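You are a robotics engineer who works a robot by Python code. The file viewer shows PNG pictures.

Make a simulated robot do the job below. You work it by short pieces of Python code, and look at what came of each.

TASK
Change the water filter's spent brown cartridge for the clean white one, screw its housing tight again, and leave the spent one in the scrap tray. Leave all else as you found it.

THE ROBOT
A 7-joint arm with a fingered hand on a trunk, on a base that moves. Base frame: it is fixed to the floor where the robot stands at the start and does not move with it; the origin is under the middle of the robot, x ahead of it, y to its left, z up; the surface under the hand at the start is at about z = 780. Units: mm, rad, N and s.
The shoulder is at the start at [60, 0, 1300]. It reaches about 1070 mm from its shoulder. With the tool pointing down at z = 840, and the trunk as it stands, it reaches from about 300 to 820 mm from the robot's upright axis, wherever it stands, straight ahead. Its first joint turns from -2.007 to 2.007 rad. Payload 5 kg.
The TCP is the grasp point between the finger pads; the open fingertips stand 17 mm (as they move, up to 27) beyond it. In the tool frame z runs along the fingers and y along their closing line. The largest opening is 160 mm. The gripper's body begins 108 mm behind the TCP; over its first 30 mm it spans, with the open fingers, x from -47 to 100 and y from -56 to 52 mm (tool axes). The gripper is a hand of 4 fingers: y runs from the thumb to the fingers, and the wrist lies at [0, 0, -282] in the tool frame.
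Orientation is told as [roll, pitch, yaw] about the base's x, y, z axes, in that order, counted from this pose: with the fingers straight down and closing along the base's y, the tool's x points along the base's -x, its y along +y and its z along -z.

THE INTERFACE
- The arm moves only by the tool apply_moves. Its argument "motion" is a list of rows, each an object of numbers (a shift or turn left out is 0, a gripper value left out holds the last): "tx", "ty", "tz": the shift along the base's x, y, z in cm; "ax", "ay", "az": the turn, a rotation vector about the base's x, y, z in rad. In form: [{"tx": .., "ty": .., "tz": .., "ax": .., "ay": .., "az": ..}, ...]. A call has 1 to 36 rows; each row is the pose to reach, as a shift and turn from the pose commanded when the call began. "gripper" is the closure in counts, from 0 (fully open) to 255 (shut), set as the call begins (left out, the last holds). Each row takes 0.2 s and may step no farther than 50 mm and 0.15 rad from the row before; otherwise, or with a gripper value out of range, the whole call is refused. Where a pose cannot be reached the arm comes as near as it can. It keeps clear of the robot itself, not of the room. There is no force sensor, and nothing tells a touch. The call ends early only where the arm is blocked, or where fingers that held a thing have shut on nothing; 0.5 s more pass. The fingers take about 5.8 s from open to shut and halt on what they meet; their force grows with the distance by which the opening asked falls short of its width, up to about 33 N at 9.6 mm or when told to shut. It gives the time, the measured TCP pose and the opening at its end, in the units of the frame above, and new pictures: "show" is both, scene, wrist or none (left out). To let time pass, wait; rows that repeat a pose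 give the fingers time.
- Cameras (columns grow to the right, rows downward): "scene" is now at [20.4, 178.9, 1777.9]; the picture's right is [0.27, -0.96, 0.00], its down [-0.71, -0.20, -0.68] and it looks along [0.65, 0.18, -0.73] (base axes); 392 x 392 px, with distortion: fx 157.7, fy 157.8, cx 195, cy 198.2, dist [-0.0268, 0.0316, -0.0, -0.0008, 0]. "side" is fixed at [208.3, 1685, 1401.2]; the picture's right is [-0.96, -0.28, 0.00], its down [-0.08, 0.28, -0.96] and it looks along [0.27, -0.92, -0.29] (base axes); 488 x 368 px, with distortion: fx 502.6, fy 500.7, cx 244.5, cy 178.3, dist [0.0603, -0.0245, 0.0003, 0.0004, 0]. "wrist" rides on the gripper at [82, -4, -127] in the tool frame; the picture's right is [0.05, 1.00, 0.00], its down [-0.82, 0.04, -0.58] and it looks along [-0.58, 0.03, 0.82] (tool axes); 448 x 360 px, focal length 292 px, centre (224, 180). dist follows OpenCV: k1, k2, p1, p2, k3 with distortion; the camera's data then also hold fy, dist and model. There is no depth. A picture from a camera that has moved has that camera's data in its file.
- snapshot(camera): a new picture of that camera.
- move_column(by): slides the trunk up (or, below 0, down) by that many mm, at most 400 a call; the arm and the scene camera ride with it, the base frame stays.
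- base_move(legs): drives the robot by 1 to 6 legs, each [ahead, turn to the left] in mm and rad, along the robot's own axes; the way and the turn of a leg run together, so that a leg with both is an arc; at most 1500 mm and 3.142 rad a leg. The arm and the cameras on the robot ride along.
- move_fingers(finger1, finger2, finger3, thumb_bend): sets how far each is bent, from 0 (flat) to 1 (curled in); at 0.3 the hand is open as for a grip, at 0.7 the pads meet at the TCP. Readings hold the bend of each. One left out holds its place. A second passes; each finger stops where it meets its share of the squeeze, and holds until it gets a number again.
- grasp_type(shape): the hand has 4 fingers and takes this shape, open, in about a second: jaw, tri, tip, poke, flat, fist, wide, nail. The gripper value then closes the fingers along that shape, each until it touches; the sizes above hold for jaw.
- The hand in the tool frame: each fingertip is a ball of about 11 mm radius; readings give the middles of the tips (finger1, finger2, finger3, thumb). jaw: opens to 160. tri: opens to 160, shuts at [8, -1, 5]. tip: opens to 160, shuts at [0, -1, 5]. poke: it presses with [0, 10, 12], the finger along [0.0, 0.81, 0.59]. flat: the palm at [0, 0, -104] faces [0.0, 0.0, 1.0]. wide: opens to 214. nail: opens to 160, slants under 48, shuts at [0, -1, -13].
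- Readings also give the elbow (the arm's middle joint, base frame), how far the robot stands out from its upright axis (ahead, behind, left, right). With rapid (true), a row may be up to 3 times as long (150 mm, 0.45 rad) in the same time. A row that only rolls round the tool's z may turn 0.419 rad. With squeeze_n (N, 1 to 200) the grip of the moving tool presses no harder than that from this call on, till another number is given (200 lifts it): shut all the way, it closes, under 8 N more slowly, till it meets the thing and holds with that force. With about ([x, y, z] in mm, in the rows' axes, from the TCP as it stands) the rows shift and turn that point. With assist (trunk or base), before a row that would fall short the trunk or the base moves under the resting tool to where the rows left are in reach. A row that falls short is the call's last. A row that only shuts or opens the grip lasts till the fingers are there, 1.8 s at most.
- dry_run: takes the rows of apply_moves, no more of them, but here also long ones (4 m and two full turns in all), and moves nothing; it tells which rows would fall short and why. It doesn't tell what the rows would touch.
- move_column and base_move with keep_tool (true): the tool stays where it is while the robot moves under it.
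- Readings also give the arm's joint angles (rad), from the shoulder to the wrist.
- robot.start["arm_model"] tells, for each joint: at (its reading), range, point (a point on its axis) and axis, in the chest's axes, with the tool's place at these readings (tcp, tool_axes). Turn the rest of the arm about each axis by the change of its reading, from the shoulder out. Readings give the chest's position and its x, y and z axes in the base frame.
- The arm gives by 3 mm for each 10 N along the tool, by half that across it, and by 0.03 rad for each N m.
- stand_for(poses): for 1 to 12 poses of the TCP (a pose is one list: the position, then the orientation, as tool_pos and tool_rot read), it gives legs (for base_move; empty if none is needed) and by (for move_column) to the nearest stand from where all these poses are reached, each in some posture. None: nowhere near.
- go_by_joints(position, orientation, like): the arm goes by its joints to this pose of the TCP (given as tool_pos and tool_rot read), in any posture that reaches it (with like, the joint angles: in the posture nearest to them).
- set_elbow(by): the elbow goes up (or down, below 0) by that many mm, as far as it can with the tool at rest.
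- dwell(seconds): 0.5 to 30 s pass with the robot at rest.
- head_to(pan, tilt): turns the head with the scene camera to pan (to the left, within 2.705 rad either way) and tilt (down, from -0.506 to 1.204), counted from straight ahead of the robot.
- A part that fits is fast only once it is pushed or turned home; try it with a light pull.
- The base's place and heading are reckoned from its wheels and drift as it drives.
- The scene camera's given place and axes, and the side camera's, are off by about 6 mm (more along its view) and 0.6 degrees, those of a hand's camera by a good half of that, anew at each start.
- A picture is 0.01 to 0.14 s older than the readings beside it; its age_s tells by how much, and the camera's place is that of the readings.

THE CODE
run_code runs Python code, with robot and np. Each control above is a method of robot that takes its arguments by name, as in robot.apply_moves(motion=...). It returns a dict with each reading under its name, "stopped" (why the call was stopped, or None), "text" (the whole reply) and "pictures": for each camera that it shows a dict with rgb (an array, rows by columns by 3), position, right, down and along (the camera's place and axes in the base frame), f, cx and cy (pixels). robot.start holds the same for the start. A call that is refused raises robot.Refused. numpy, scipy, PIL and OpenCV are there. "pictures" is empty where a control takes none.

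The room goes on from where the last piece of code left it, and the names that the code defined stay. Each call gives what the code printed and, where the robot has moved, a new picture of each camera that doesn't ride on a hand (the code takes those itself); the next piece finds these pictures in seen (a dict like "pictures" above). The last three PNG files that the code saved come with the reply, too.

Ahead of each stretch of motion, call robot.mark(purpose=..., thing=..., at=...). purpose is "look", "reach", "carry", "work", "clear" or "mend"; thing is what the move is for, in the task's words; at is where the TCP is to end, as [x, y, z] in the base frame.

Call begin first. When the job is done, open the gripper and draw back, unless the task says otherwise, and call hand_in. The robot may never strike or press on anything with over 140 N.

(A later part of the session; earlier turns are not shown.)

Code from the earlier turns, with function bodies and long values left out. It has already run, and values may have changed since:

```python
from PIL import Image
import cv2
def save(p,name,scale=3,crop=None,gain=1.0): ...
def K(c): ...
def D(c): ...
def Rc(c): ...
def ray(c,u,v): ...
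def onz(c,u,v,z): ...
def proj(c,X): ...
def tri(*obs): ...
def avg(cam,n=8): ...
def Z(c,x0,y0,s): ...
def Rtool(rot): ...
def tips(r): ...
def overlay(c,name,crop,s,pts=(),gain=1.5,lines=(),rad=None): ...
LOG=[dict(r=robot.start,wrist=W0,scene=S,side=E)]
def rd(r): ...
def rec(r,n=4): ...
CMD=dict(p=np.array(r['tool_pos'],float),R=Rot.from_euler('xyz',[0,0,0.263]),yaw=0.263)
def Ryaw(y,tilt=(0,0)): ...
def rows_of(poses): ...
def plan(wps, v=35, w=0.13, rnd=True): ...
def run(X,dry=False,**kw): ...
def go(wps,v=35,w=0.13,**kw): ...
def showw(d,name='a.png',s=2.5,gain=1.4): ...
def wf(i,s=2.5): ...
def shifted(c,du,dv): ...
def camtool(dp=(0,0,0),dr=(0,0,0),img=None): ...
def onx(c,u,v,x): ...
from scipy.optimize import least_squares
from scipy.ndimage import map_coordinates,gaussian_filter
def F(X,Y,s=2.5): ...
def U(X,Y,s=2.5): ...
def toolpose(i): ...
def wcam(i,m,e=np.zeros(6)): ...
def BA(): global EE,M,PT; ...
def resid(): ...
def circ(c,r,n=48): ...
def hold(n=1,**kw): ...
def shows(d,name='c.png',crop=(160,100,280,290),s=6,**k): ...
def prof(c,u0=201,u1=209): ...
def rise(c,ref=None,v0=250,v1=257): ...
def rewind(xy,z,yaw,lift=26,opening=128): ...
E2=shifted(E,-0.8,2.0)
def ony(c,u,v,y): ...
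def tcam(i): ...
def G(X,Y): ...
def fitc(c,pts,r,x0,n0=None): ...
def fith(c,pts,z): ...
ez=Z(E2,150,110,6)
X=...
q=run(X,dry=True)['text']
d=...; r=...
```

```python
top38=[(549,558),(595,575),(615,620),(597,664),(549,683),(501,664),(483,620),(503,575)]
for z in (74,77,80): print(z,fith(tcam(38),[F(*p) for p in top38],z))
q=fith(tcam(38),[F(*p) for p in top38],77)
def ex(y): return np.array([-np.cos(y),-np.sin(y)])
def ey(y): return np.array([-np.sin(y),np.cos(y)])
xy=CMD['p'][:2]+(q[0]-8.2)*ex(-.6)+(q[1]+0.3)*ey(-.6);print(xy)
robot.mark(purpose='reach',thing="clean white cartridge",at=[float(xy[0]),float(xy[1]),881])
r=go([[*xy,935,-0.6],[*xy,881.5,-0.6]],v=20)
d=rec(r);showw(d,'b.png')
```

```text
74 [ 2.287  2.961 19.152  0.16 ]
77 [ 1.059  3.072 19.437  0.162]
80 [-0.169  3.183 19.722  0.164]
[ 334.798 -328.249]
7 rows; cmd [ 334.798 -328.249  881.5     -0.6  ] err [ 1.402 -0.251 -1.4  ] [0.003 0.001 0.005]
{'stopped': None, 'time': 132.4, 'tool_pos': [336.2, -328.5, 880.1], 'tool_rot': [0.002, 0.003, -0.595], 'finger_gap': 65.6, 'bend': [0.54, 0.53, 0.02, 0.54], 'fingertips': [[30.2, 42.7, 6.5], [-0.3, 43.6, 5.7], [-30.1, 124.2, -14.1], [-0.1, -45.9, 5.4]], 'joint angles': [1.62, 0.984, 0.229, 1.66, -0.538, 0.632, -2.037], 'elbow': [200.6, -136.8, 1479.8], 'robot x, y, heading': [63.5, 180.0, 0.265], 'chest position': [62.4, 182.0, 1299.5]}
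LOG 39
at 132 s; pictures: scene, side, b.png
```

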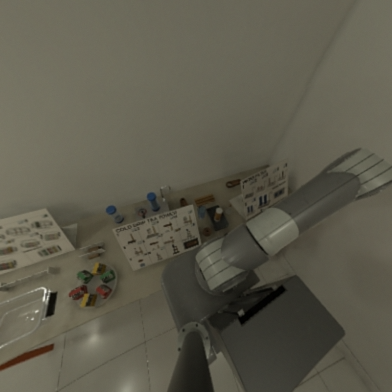

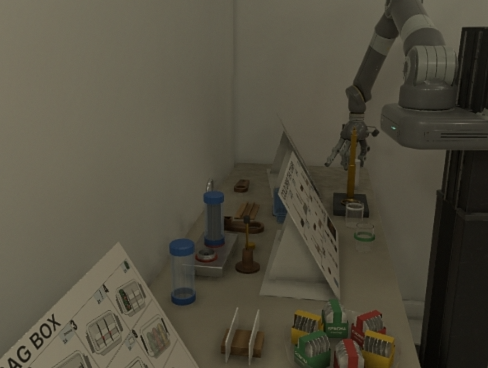

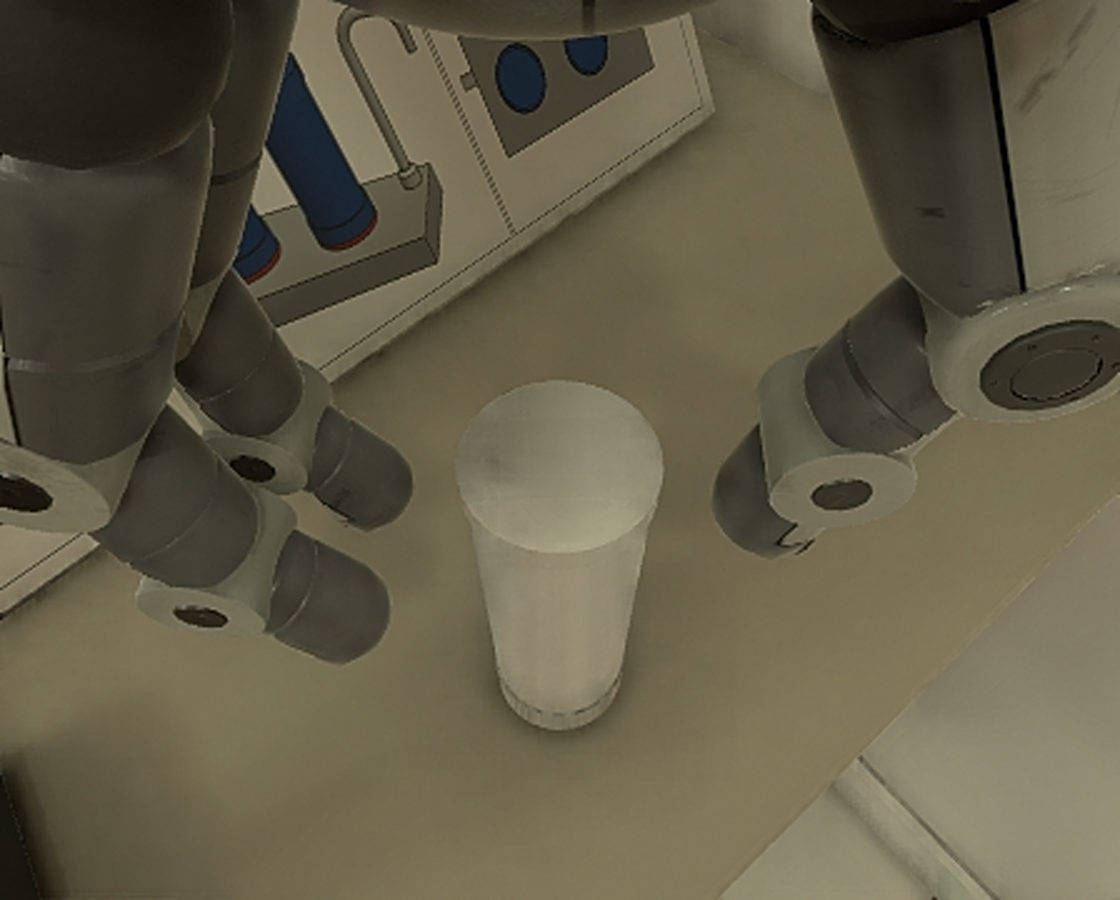

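```python
r=hold(2,gripper=255)
d=rec(r);showw(d,'a.png')
if 22<r['finger_gap']<31:
    robot.mark(purpose='carry',thing="clean white cartridge",at=[655.5,528.3,915])
    r=go([[*xy,1000,-0.6]],v=30)
    d=rec(r);showw(d,'b.png')
```

```text
2 rows; cmd [ 334.798 -328.249  881.5     -0.6  ] err [ 1.402 -0.251 -1.4  ] [0.003 0.001 0.005]
{'stopped': None, 'time': 135.3, 'tool_pos': [336.2, -328.5, 880.1], 'tool_rot': [0.002, 0.003, -0.595], 'finger_gap': 26.6, 'bend': [0.68, 0.62, 0.13, 0.62], 'fingertips': [[29.7, 15.1, 5.1], [-0.6, 26.0, 5.9], [-30.1, 109.6, -2.7], [0.7, -27.6, 3.3]], 'joint angles': [1.62, 0.984, 0.229, 1.662, -0.538, 0.63, -2.037], 'elbow': [200.6, -136.8, 1479.8], 'robot x, y, heading': [63.4, 180.0, 0.265], 'chest position': [62.4, 182.0, 1299.5]}
LOG 40
6 rows; cmd [ 334.798 -328.249 1000.      -0.6  ] err [ 0.002  1.149 -0.3  ] [0.003 0.001 0.005]
{'stopped': None, 'time': 136.9, 'tool_pos': [334.8, -327.1, 999.7], 'tool_rot': [0.002, 0.002, -0.595], 'finger_gap': 27.2, 'bend': [0.68, 0.62, 0.18, 0.62], 'fingertips': [[29.7, 15.1, 5.1], [-0.6, 26.0, 5.9], [-30.3, 102.8, 2.5], [0.7, -27.6, 3.3]], 'joint angles': [1.669, 0.752, 0.29, 1.726, -0.52, 0.826, -2.142], 'elbow': [182.1, -89.0, 1555.8], 'robot x, y, heading': [63.4, 180.0, 0.265], 'chest position': [62.4, 182.1, 1299.5]}
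LOG 41
at 137 s; pictures: scene, side, a.png, b.png
```

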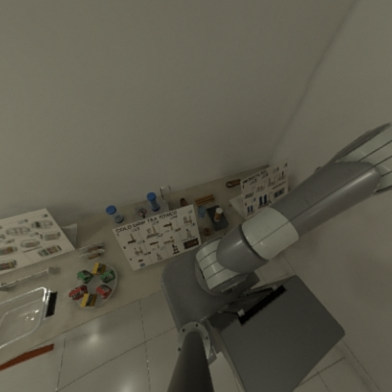

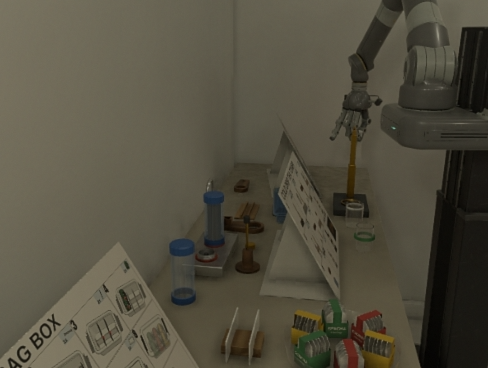

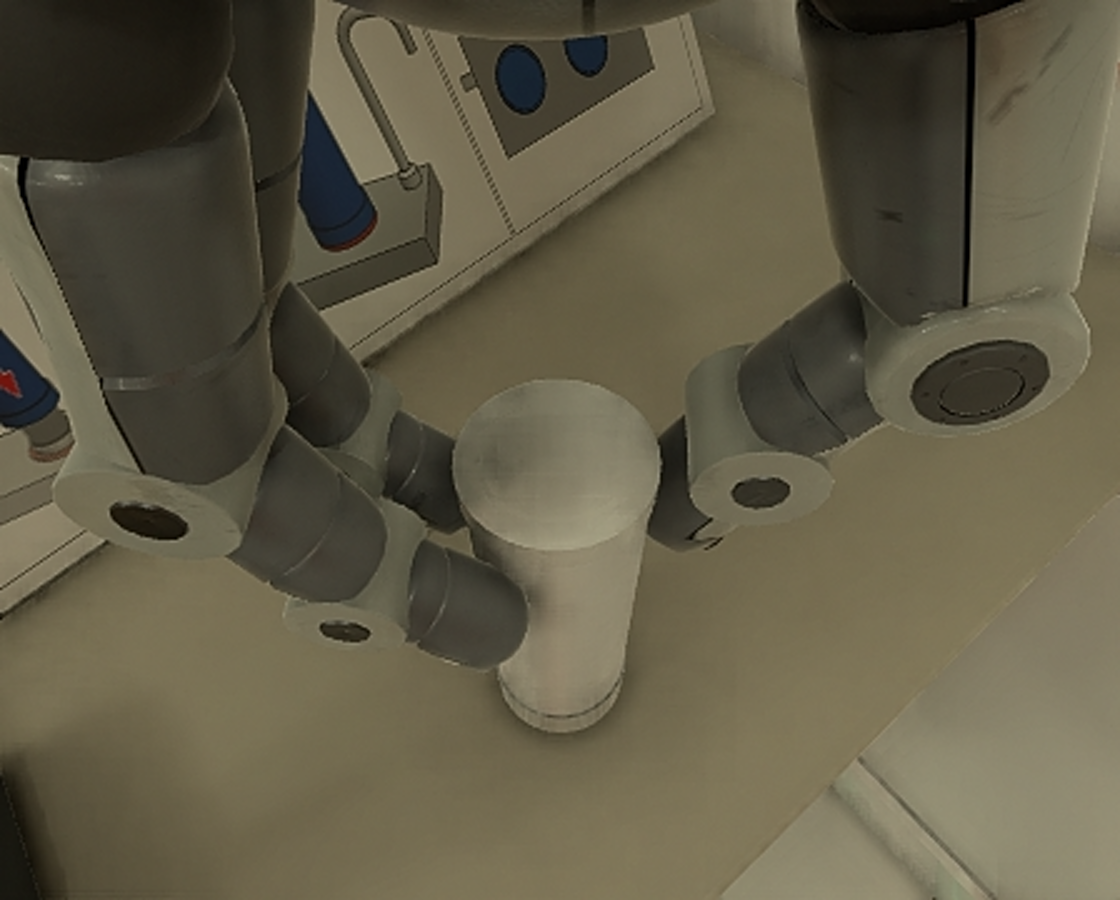

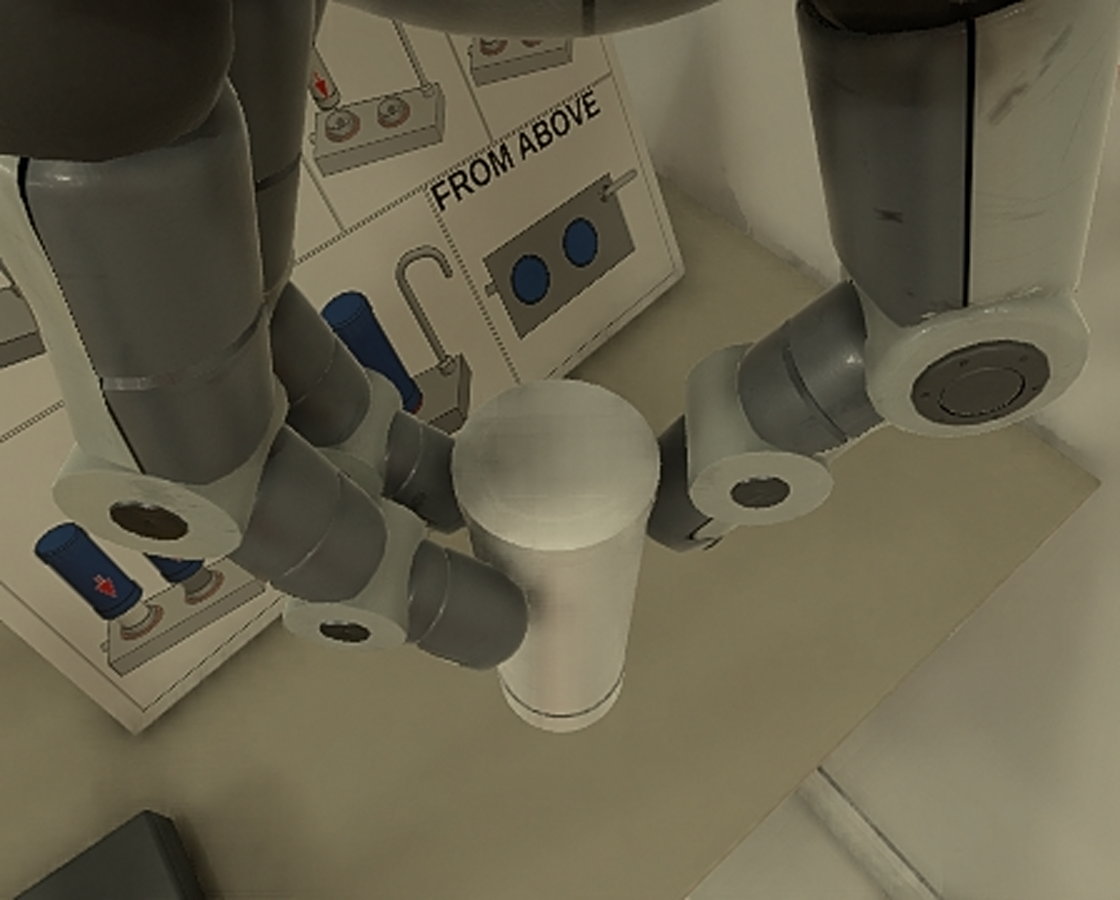

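```python
X=plan([[345,-315,1100,-0.52],[400,-215,1160,-0.25],[480,-70,1170,0.1],[595,200,1160,0.6],[645,450,1125,0.98],[655.5,528.3,1080,1.0],[655.5,528.3,998,1.0]],v=38,w=0.14)
q=run(X,dry=True)['text'];print(len(X),q)
if q.startswith('every'):
    r=run(X)
    d=rec(r);shows(d,crop=(150,110,270,290))
def cmpw(ids,name,box=(170,235,280,335),s=6,gain=1.8):
    A=[np.clip(cv2.resize(LOG[i]['wrist']['rgb'][::-1,::-1][box[1]:box[3],box[0]:box[2]],None,fx=s,fy=s,interpolation=cv2.INTER_CUBIC)*gain,0,255).astype(np.uint8) for i in ids]
    Image.fromarray(np.hstack(A)).save(name)
cmpw([35,-1],'a.png',s=7)
showw(LOG[-1],'b.png')
```

```text
32 every row is in reach
fingertips at the last pose, as now bent (base frame): [[627.0, 512.0, 992.0], [634.0, 543.0, 991.0], [586.0, 610.0, 995.0], [679.0, 514.0, 993.0]]
32 rows; cmd [655.5 528.3 998.    1. ] err [-0.1 -0.6  0.4] [ 0.002 -0.001  0.   ]
{'stopped': None, 'time': 143.8, 'tool_pos': [655.4, 527.7, 998.4], 'tool_rot': [0.0, -0.002, 1.0], 'finger_gap': 26.1, 'bend': [0.68, 0.63, 0.27, 0.62], 'fingertips': [[29.8, 13.9, 5.0], [-0.6, 26.0, 5.9], [-29.5, 93.6, 4.9], [-0.2, -26.8, 2.4]], 'joint angles': [0.168, 0.991, 0.703, 1.477, -1.031, 1.108, -1.855], 'elbow': [456.0, 254.7, 1485.8], 'robot x, y, heading': [63.4, 180.0, 0.265], 'chest position': [60.9, 181.0, 1298.5]}
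LOG 42
at 144 s; pictures: scene, side, c.png, a.png, b.png
```

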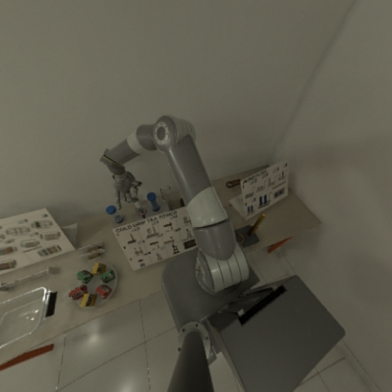

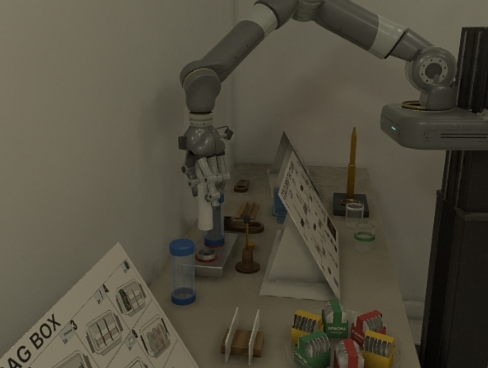

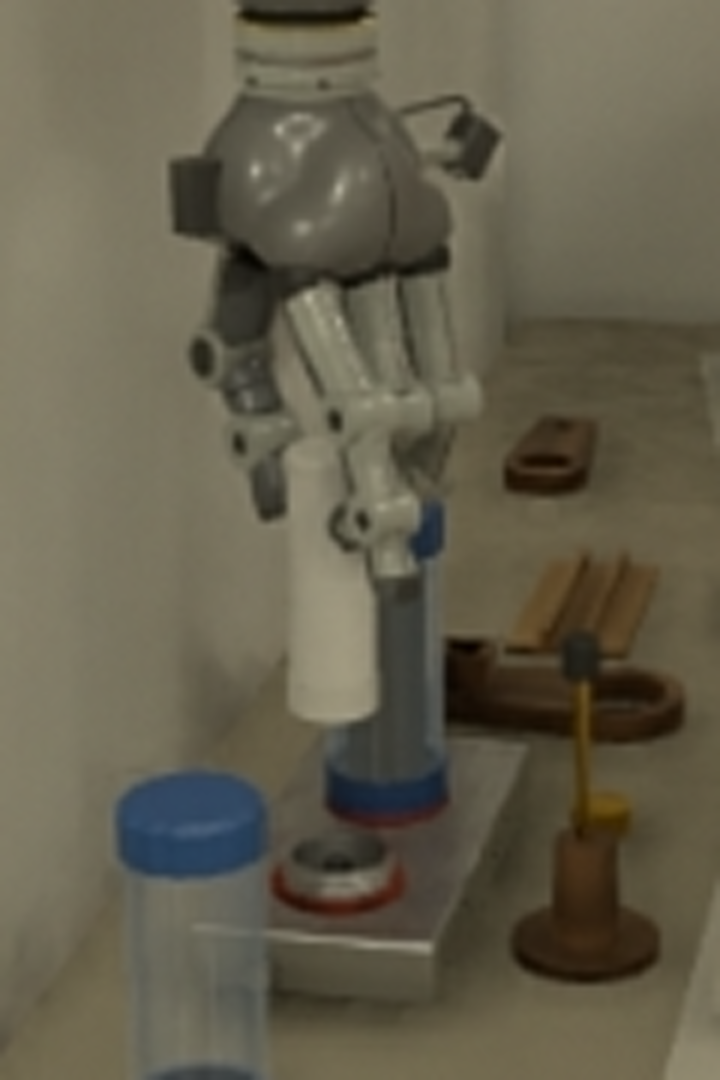

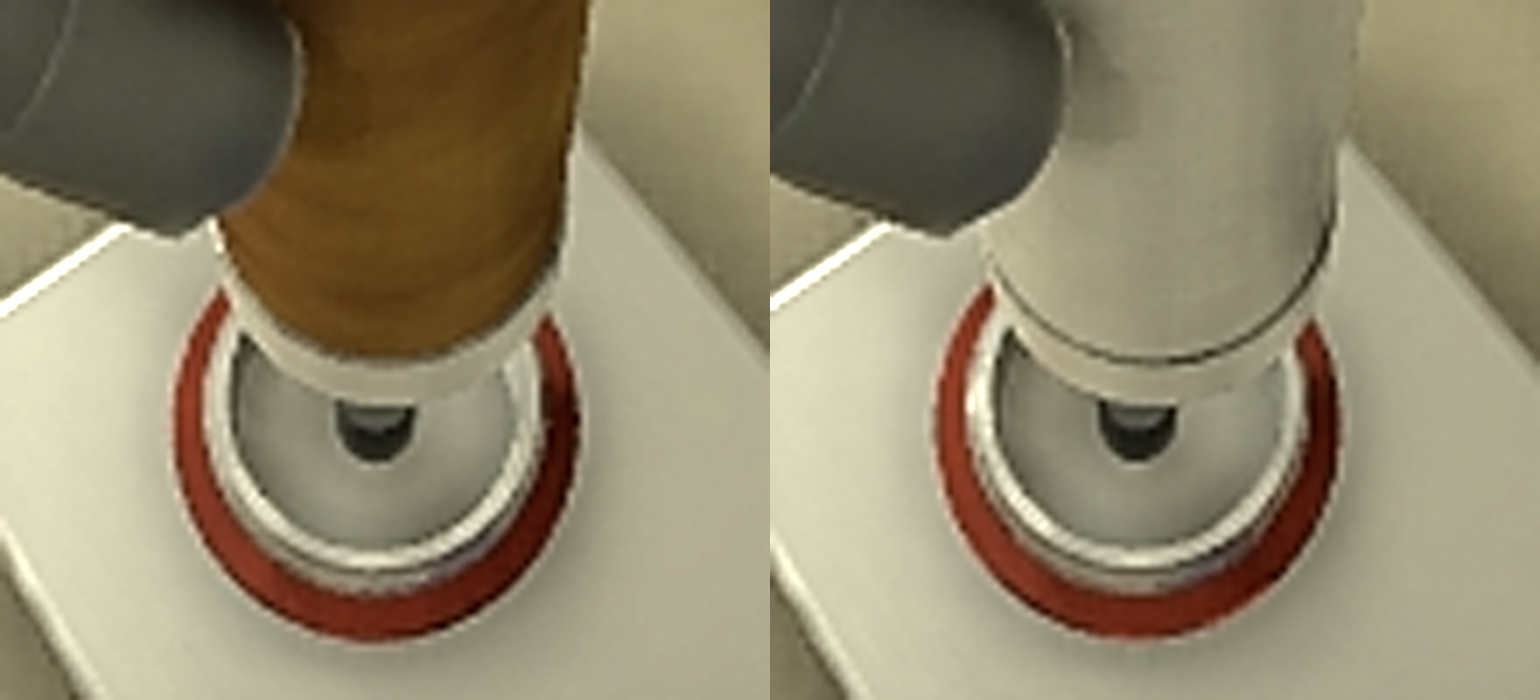

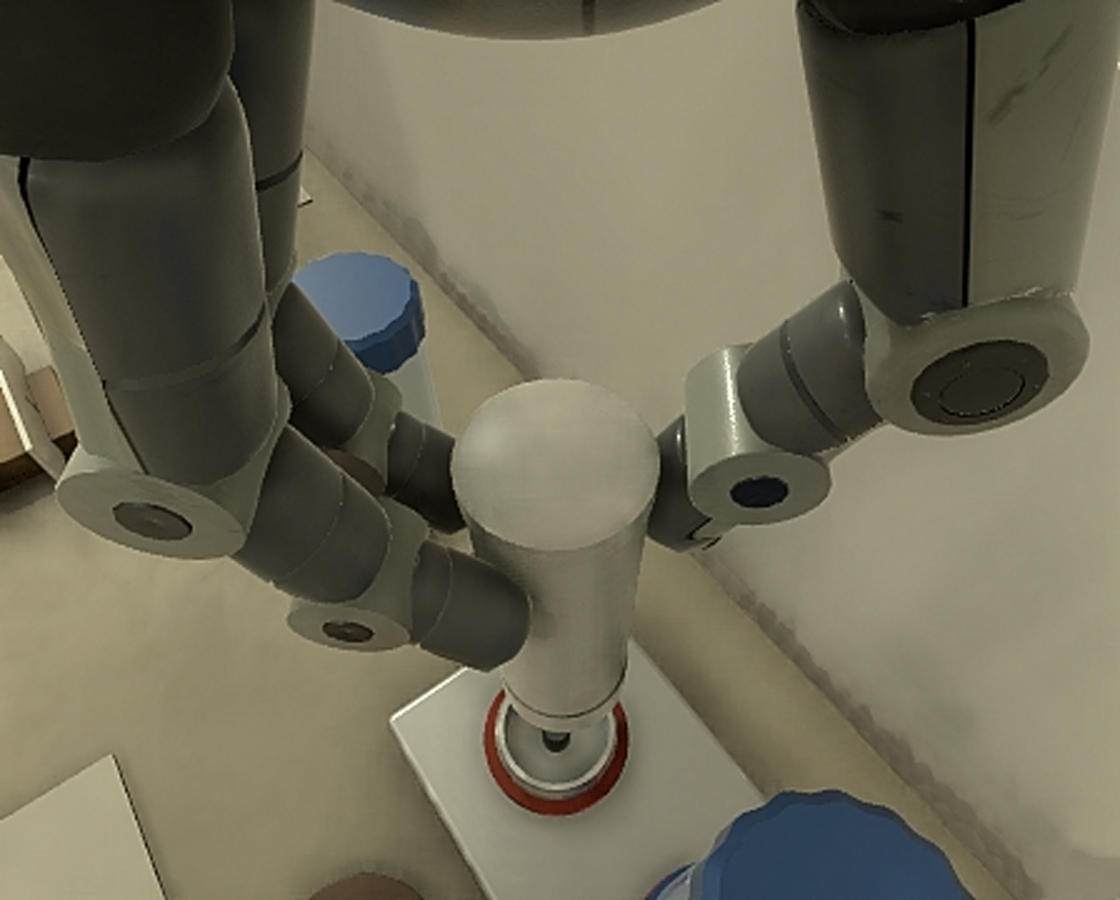

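```python
r=go([[655.2,528.6,933,1.0]],v=18)
d=rec(r);shows(d,crop=(180,200,240,280),s=12)
cmpw([33,-1],'a.png',s=7,box=(170,220,280,320))
```

```text
6 rows; cmd [655.2 528.6 933.    1. ] err [ 0.5 -0.5 -1.9] [ 0.002 -0.001  0.   ]
{'stopped': None, 'time': 145.5, 'tool_pos': [655.7, 528.1, 931.1], 'tool_rot': [0.0, -0.002, 1.0], 'finger_gap': 26.0, 'bend': [0.68, 0.62, 0.28, 0.62], 'fingertips': [[30.1, 15.2, 5.7], [-0.6, 26.0, 5.9], [-29.5, 93.6, 4.9], [-0.1, -26.7, 4.2]], 'joint angles': [0.133, 1.096, 0.651, 1.452, -1.056, 1.009, -1.796], 'elbow': [474.7, 265.6, 1447.2], 'robot x, y, heading': [63.4, 180.0, 0.265], 'chest position': [60.9, 181.1, 1298.5]}
LOG 43
at 145 s; pictures: scene, side, c.png, a.png
```

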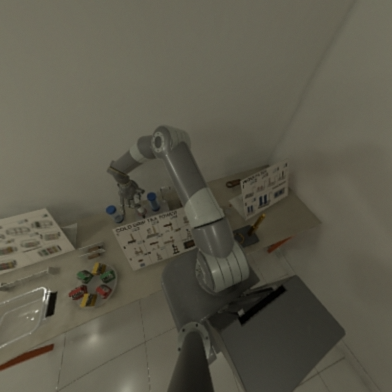

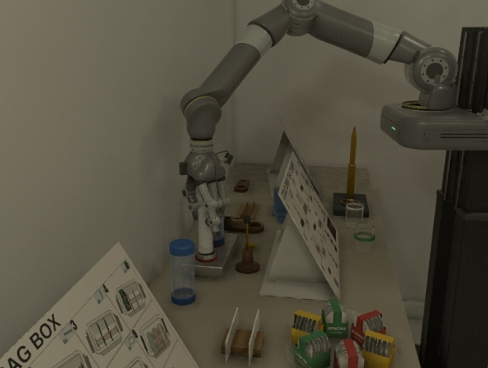

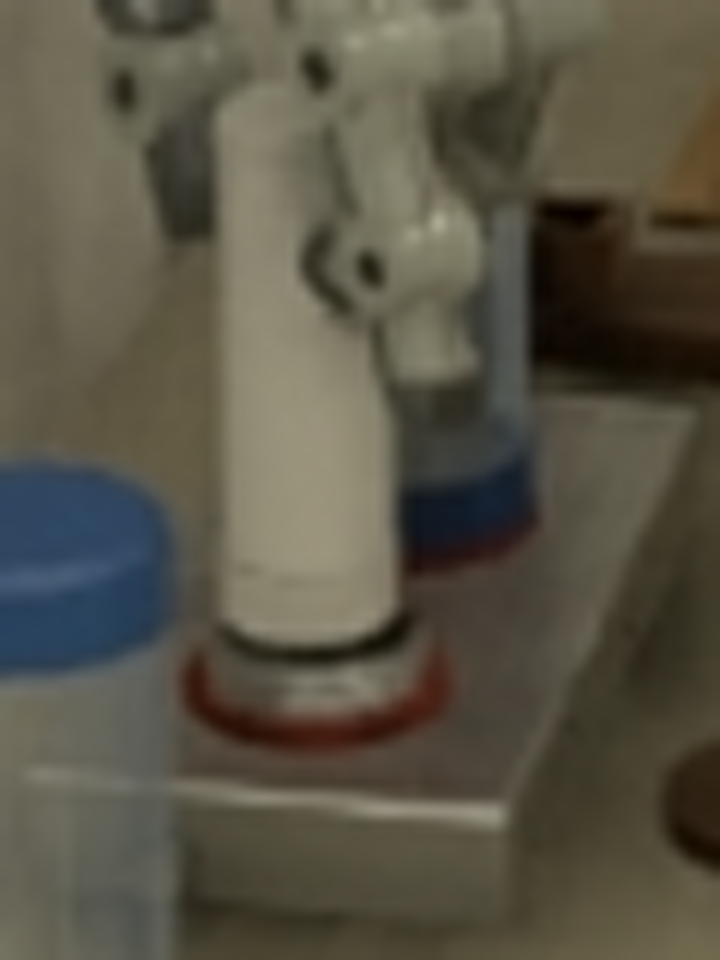

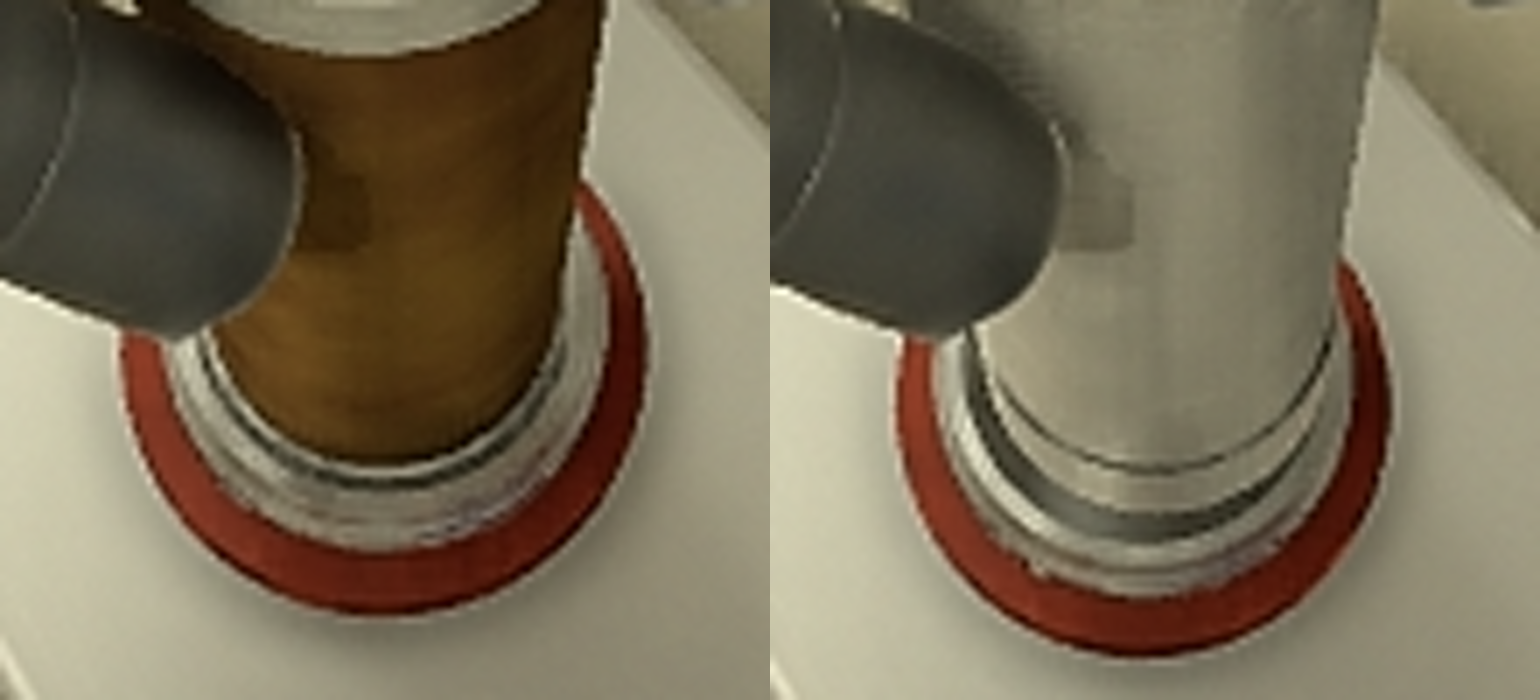

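```python
robot.mark(purpose='work',thing="clean white cartridge (push home in the socket)",at=[654.2,528.8,912])
r=run(np.array([[654.2,528.8,z,1.0] for z in (932,929.5,926,922,918,915,913)]))
d=rec(r);print(toolpose(len(LOG)-1)[0])
if r['tool_pos'][2]<916:
    r=run(np.array([[654.2,528.8,z,1.0] for z in (911,909.5,909.5)]))
    d=rec(r);print(toolpose(len(LOG)-1)[0])
Image.fromarray(np.hstack([overlay(LOG[i]['side'],None,(185,200,230,280),11,gain=1.8) for i in (33,-2,-1)])).save('c.png')
cmpw([33,-1],'a.png',s=5,box=(160,140,290,320))
```

```text
7 rows; cmd [654.2 528.8 913.    1. ] err [ 1.7 -0.3  3.7] [ 0.001 -0.003 -0.   ]
{'stopped': None, 'time': 147.1, 'tool_pos': [655.9, 528.5, 916.7], 'tool_rot': [-0.002, -0.002, 1.0], 'finger_gap': 26.3, 'bend': [0.69, 0.63, 0.27, 0.62], 'fingertips': [[30.5, 14.5, 5.4], [0.3, 25.2, 6.0], [-30.3, 95.3, 3.7], [-0.1, -27.3, 3.4]], 'joint angles': [0.122, 1.122, 0.637, 1.44, -1.061, 0.988, -1.782], 'elbow': [473.0, 272.1, 1439.1], 'robot x, y, heading': [63.4, 180.0, 0.265], 'chest position': [62.0, 181.6, 1299.3]}
LOG 44
[655.76  528.807 917.326]
at 147 s; pictures: scene, side, c.png, a.png
```

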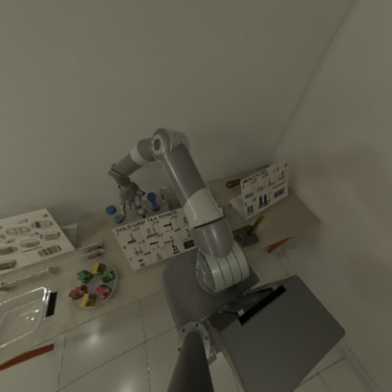

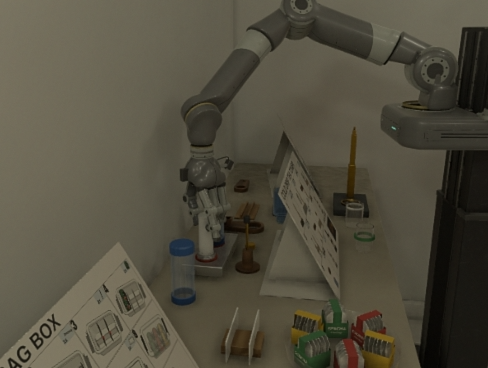

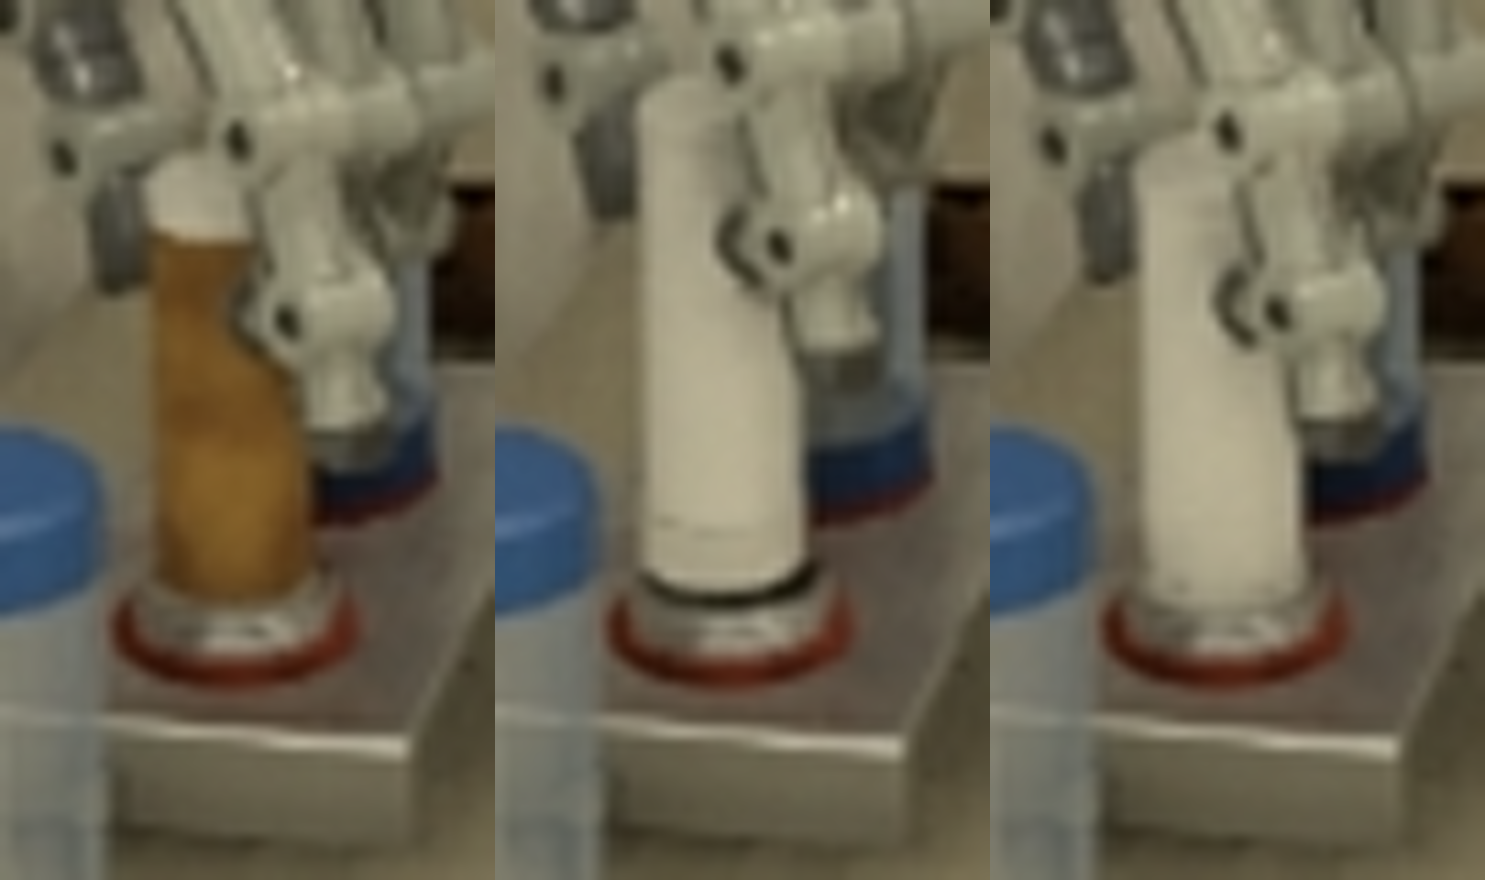

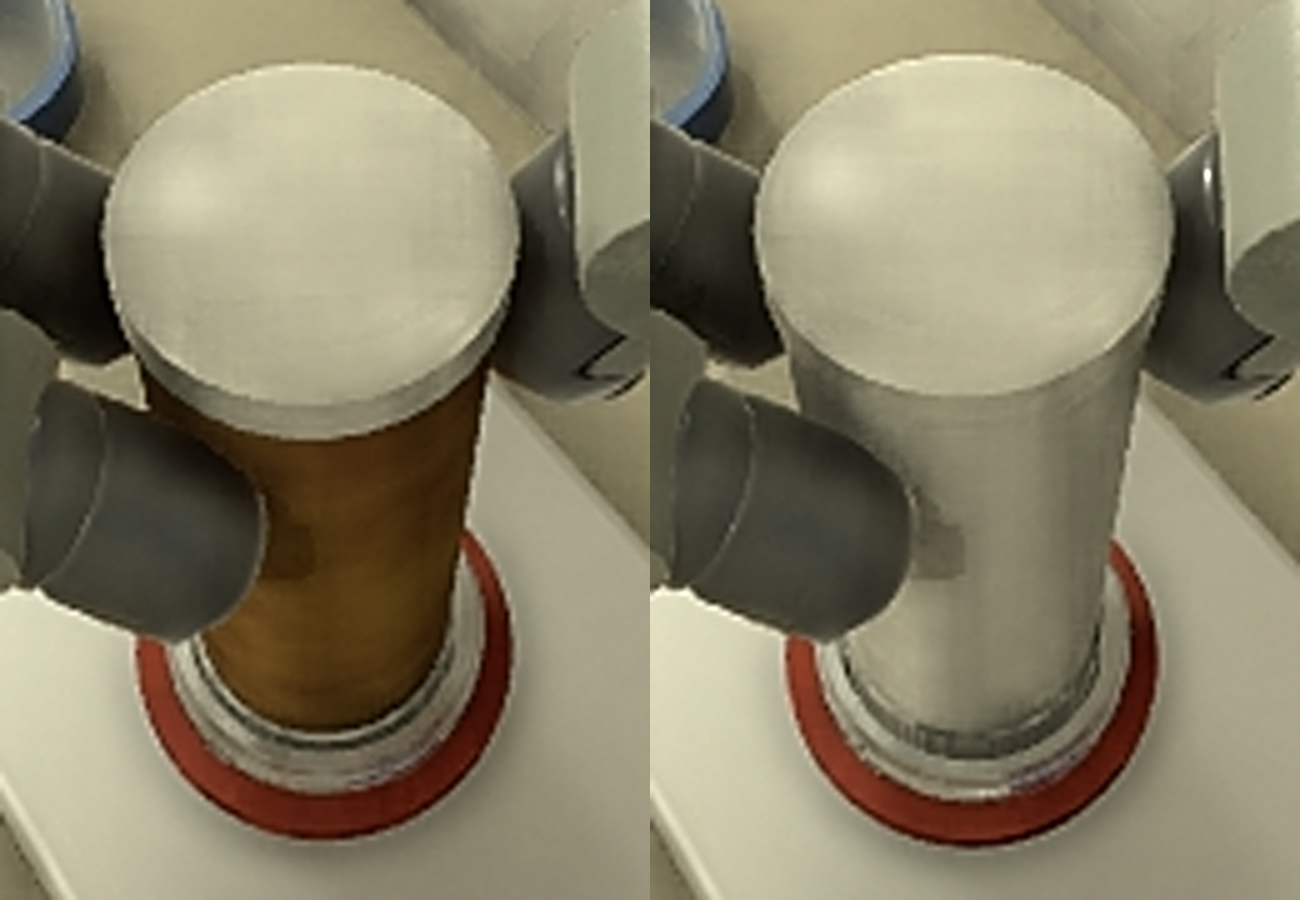

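```python
r=run(np.array([[654.2,528.6,z,1.0] for z in (911.5,910,908.5,908.5)]))
d=rec(r);print(toolpose(len(LOG)-1)[0])
Image.fromarray(np.hstack([overlay(LOG[i]['side'],None,(185,200,230,280),11,gain=1.8) for i in (33,-2,-1)])).save('c.png')
cmpw([33,-2,-1],'a.png',s=5,box=(170,140,280,320))
```

```text
4 rows; cmd [654.2 528.6 908.5   1. ] err [2.5 1.2 4.4] [ 0.001 -0.003  0.001]
{'stopped': None, 'time': 148.1, 'tool_pos': [656.7, 529.8, 912.9], 'tool_rot': [-0.002, -0.002, 1.001], 'finger_gap': 26.5, 'bend': [0.69, 0.63, 0.27, 0.62], 'fingertips': [[30.5, 14.5, 5.4], [0.3, 25.2, 6.0], [-29.8, 95.2, 5.0], [-0.1, -27.3, 3.4]], 'joint angles': [0.12, 1.129, 0.634, 1.438, -1.063, 0.983, -1.78], 'elbow': [475.9, 273.4, 1435.1], 'robot x, y, heading': [63.4, 180.0, 0.265], 'chest position': [62.0, 181.6, 1299.1]}
LOG 45
[656.1   529.48  912.464]
at 148 s; pictures: scene, side, c.png, a.png
```

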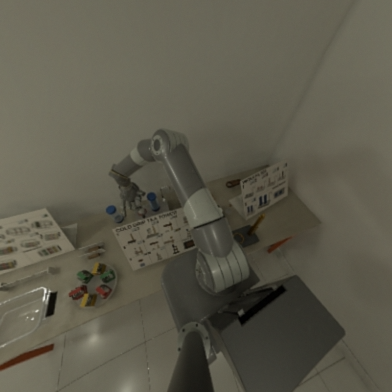

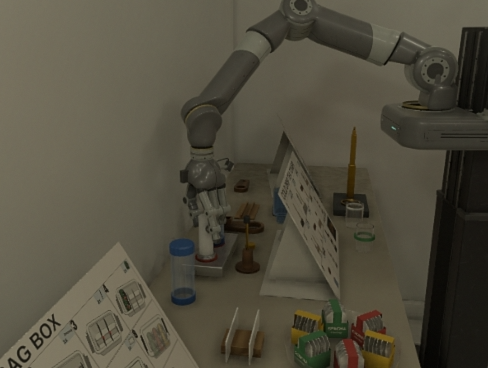

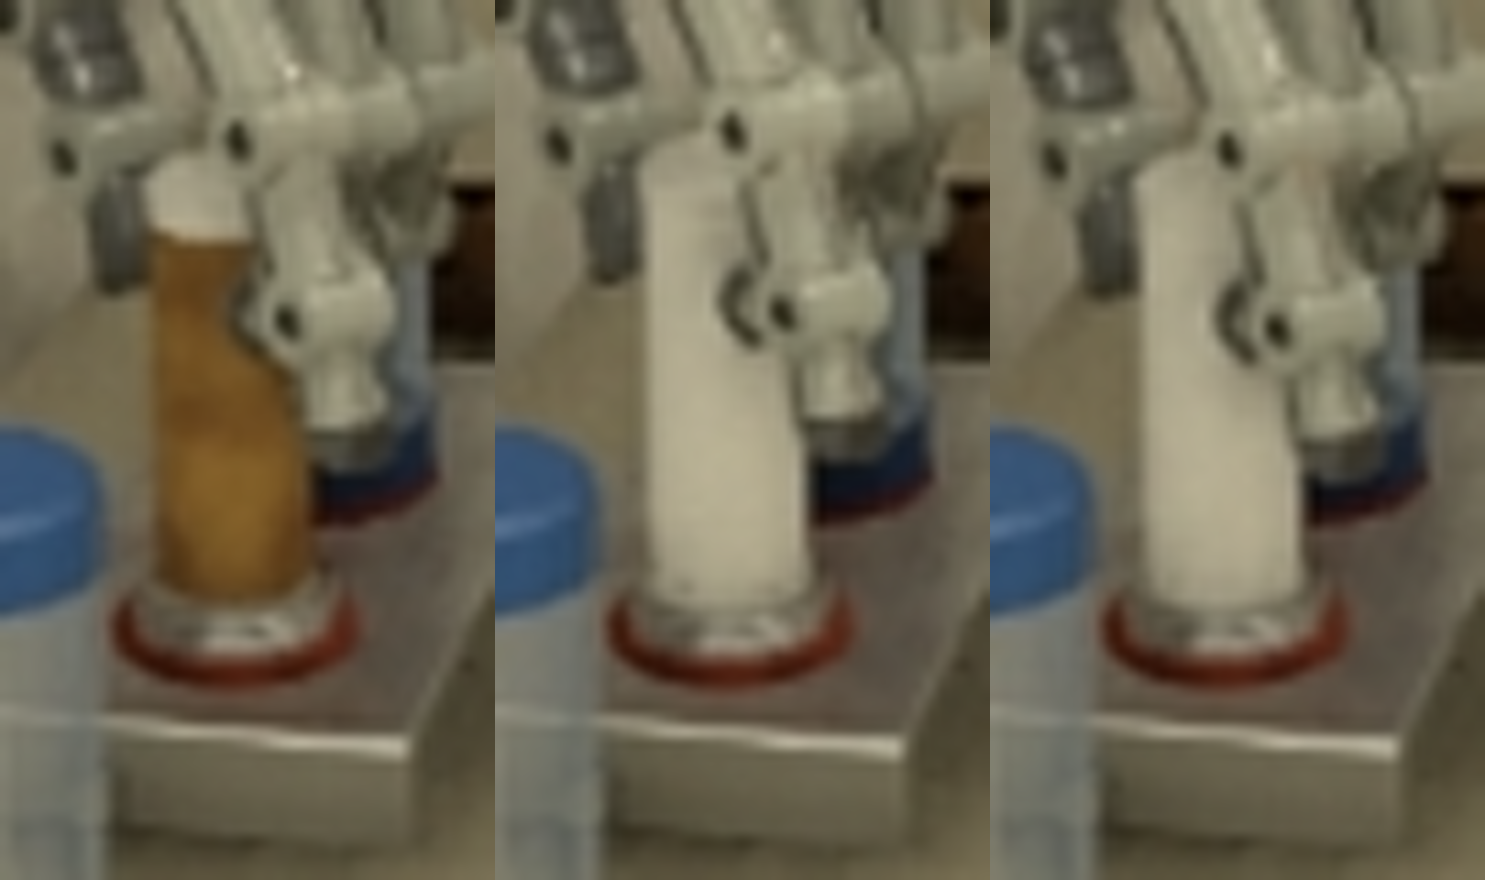

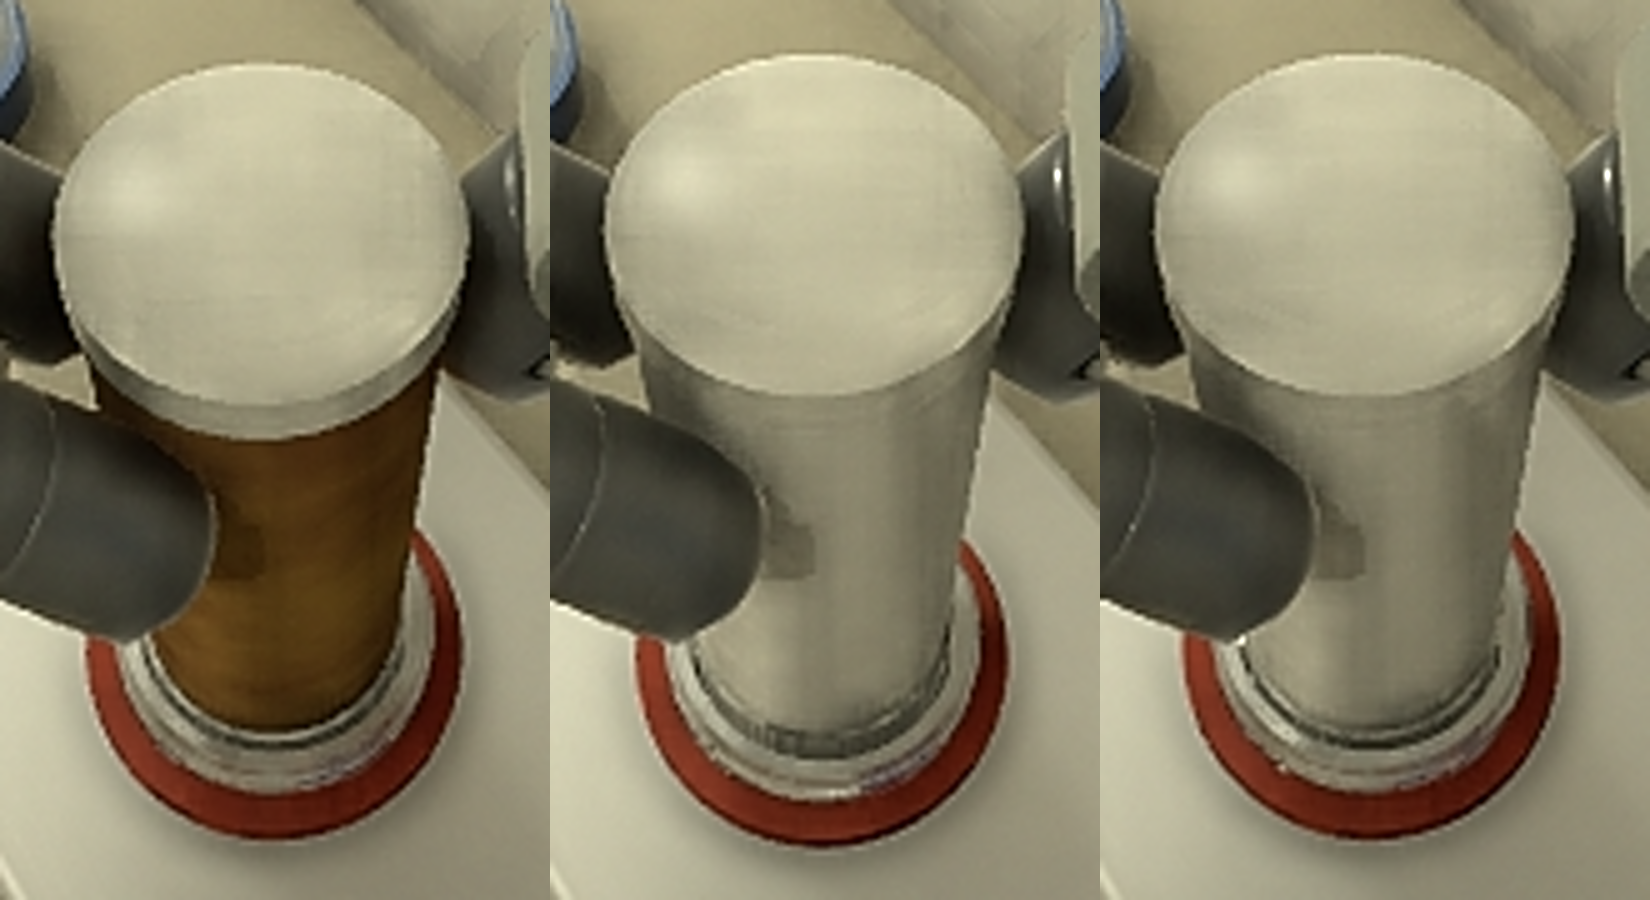

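```python
def handshift(i,j,box=(186,150,222,190)):
    # sub-pixel shift of the hand in the side picture, mm (right, up)
    A=LOG[i]['side']['rgb'].mean(2).astype(np.float32);B=LOG[j]['side']['rgb'].mean(2).astype(np.float32)
    A=gaussian_filter(A,.7);B=gaussian_filter(B,.7)
    v,u=np.mgrid[box[1]:box[3],box[0]:box[2]]
    s=least_squares(lambda x:(x[2]*map_coordinates(B,[v+x[1],u+x[0]],order=3,output=float)-A[v,u]).ravel(),[0.01,0.01,1],diff_step=1e-2)
    return np.round([s.x[0]*2.55,-s.x[1]*2.65],2)
r=run(np.array([[654.4,528.6,z,1.0] for z in (907,906,906)]))
d=rec(r);print(toolpose(len(LOG)-1)[0],handshift(45,46),handshift(44,45),handshift(33,46))
r=run(np.array([[654.8,528.6,z,1.0] for z in (909,912,914.2,914.2)]))
d=rec(r);print(toolpose(len(LOG)-1)[0],handshift(46,47))
Image.fromarray(np.hstack([overlay(LOG[i]['side'],None,(185,200,230,280),11,gain=1.8) for i in (33,-2,-1)])).save('c.png')
cmpw([33,-2,-1],'a.png',s=5,box=(170,140,280,320))
```

```text
3 rows; cmd [654.4 528.6 906.    1. ] err [1.7 1.4 5.5] [ 0.001 -0.003  0.001]
{'stopped': None, 'time': 148.8, 'tool_pos': [656.1, 530.0, 911.5], 'tool_rot': [-0.002, -0.002, 1.001], 'finger_gap': 26.5, 'bend': [0.69, 0.63, 0.27, 0.62], 'fingertips': [[30.5, 14.5, 5.4], [0.3, 25.2, 6.0], [-29.8, 95.2, 5.0], [-0.1, -27.3, 3.4]], 'joint angles': [0.131, 1.143, 0.654, 1.433, -1.094, 0.995, -1.77], 'elbow': [480.6, 271.6, 1431.7], 'robot x, y, heading': [63.4, 180.0, 0.265], 'chest position': [59.7, 180.9, 1300.3]}
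LOG 46
[655.875 529.463 912.58 ] [-0.47 -0.73] [ 0.23 -4.38] [ 0.44 -2.41]
4 rows; cmd [654.8 528.6 914.2   1. ] err [ 0.1  1.4 -2.7] [ 0.002 -0.001  0.001]
{'stopped': None, 'time': 150.1, 'tool_pos': [654.9, 530.0, 911.5], 'tool_rot': [0.0, -0.002, 1.001], 'finger_gap': 25.9, 'bend': [0.69, 0.63, 0.27, 0.62], 'fingertips': [[30.5, 14.5, 5.4], [0.0, 26.2, 6.1], [-31.0, 93.9, 5.4], [-0.1, -26.3, 4.2]], 'joint angles': [0.134, 1.138, 0.656, 1.44, -1.091, 0.991, -1.772], 'elbow': [479.5, 268.6, 1433.7], 'robot x, y, heading': [63.4, 180.0, 0.265], 'chest position': [62.0, 182.0, 1300.8]}
LOG 47
[655.007 529.475 912.493] [0.12 0.92]
at 150 s; pictures: scene, side, c.png, a.png
```

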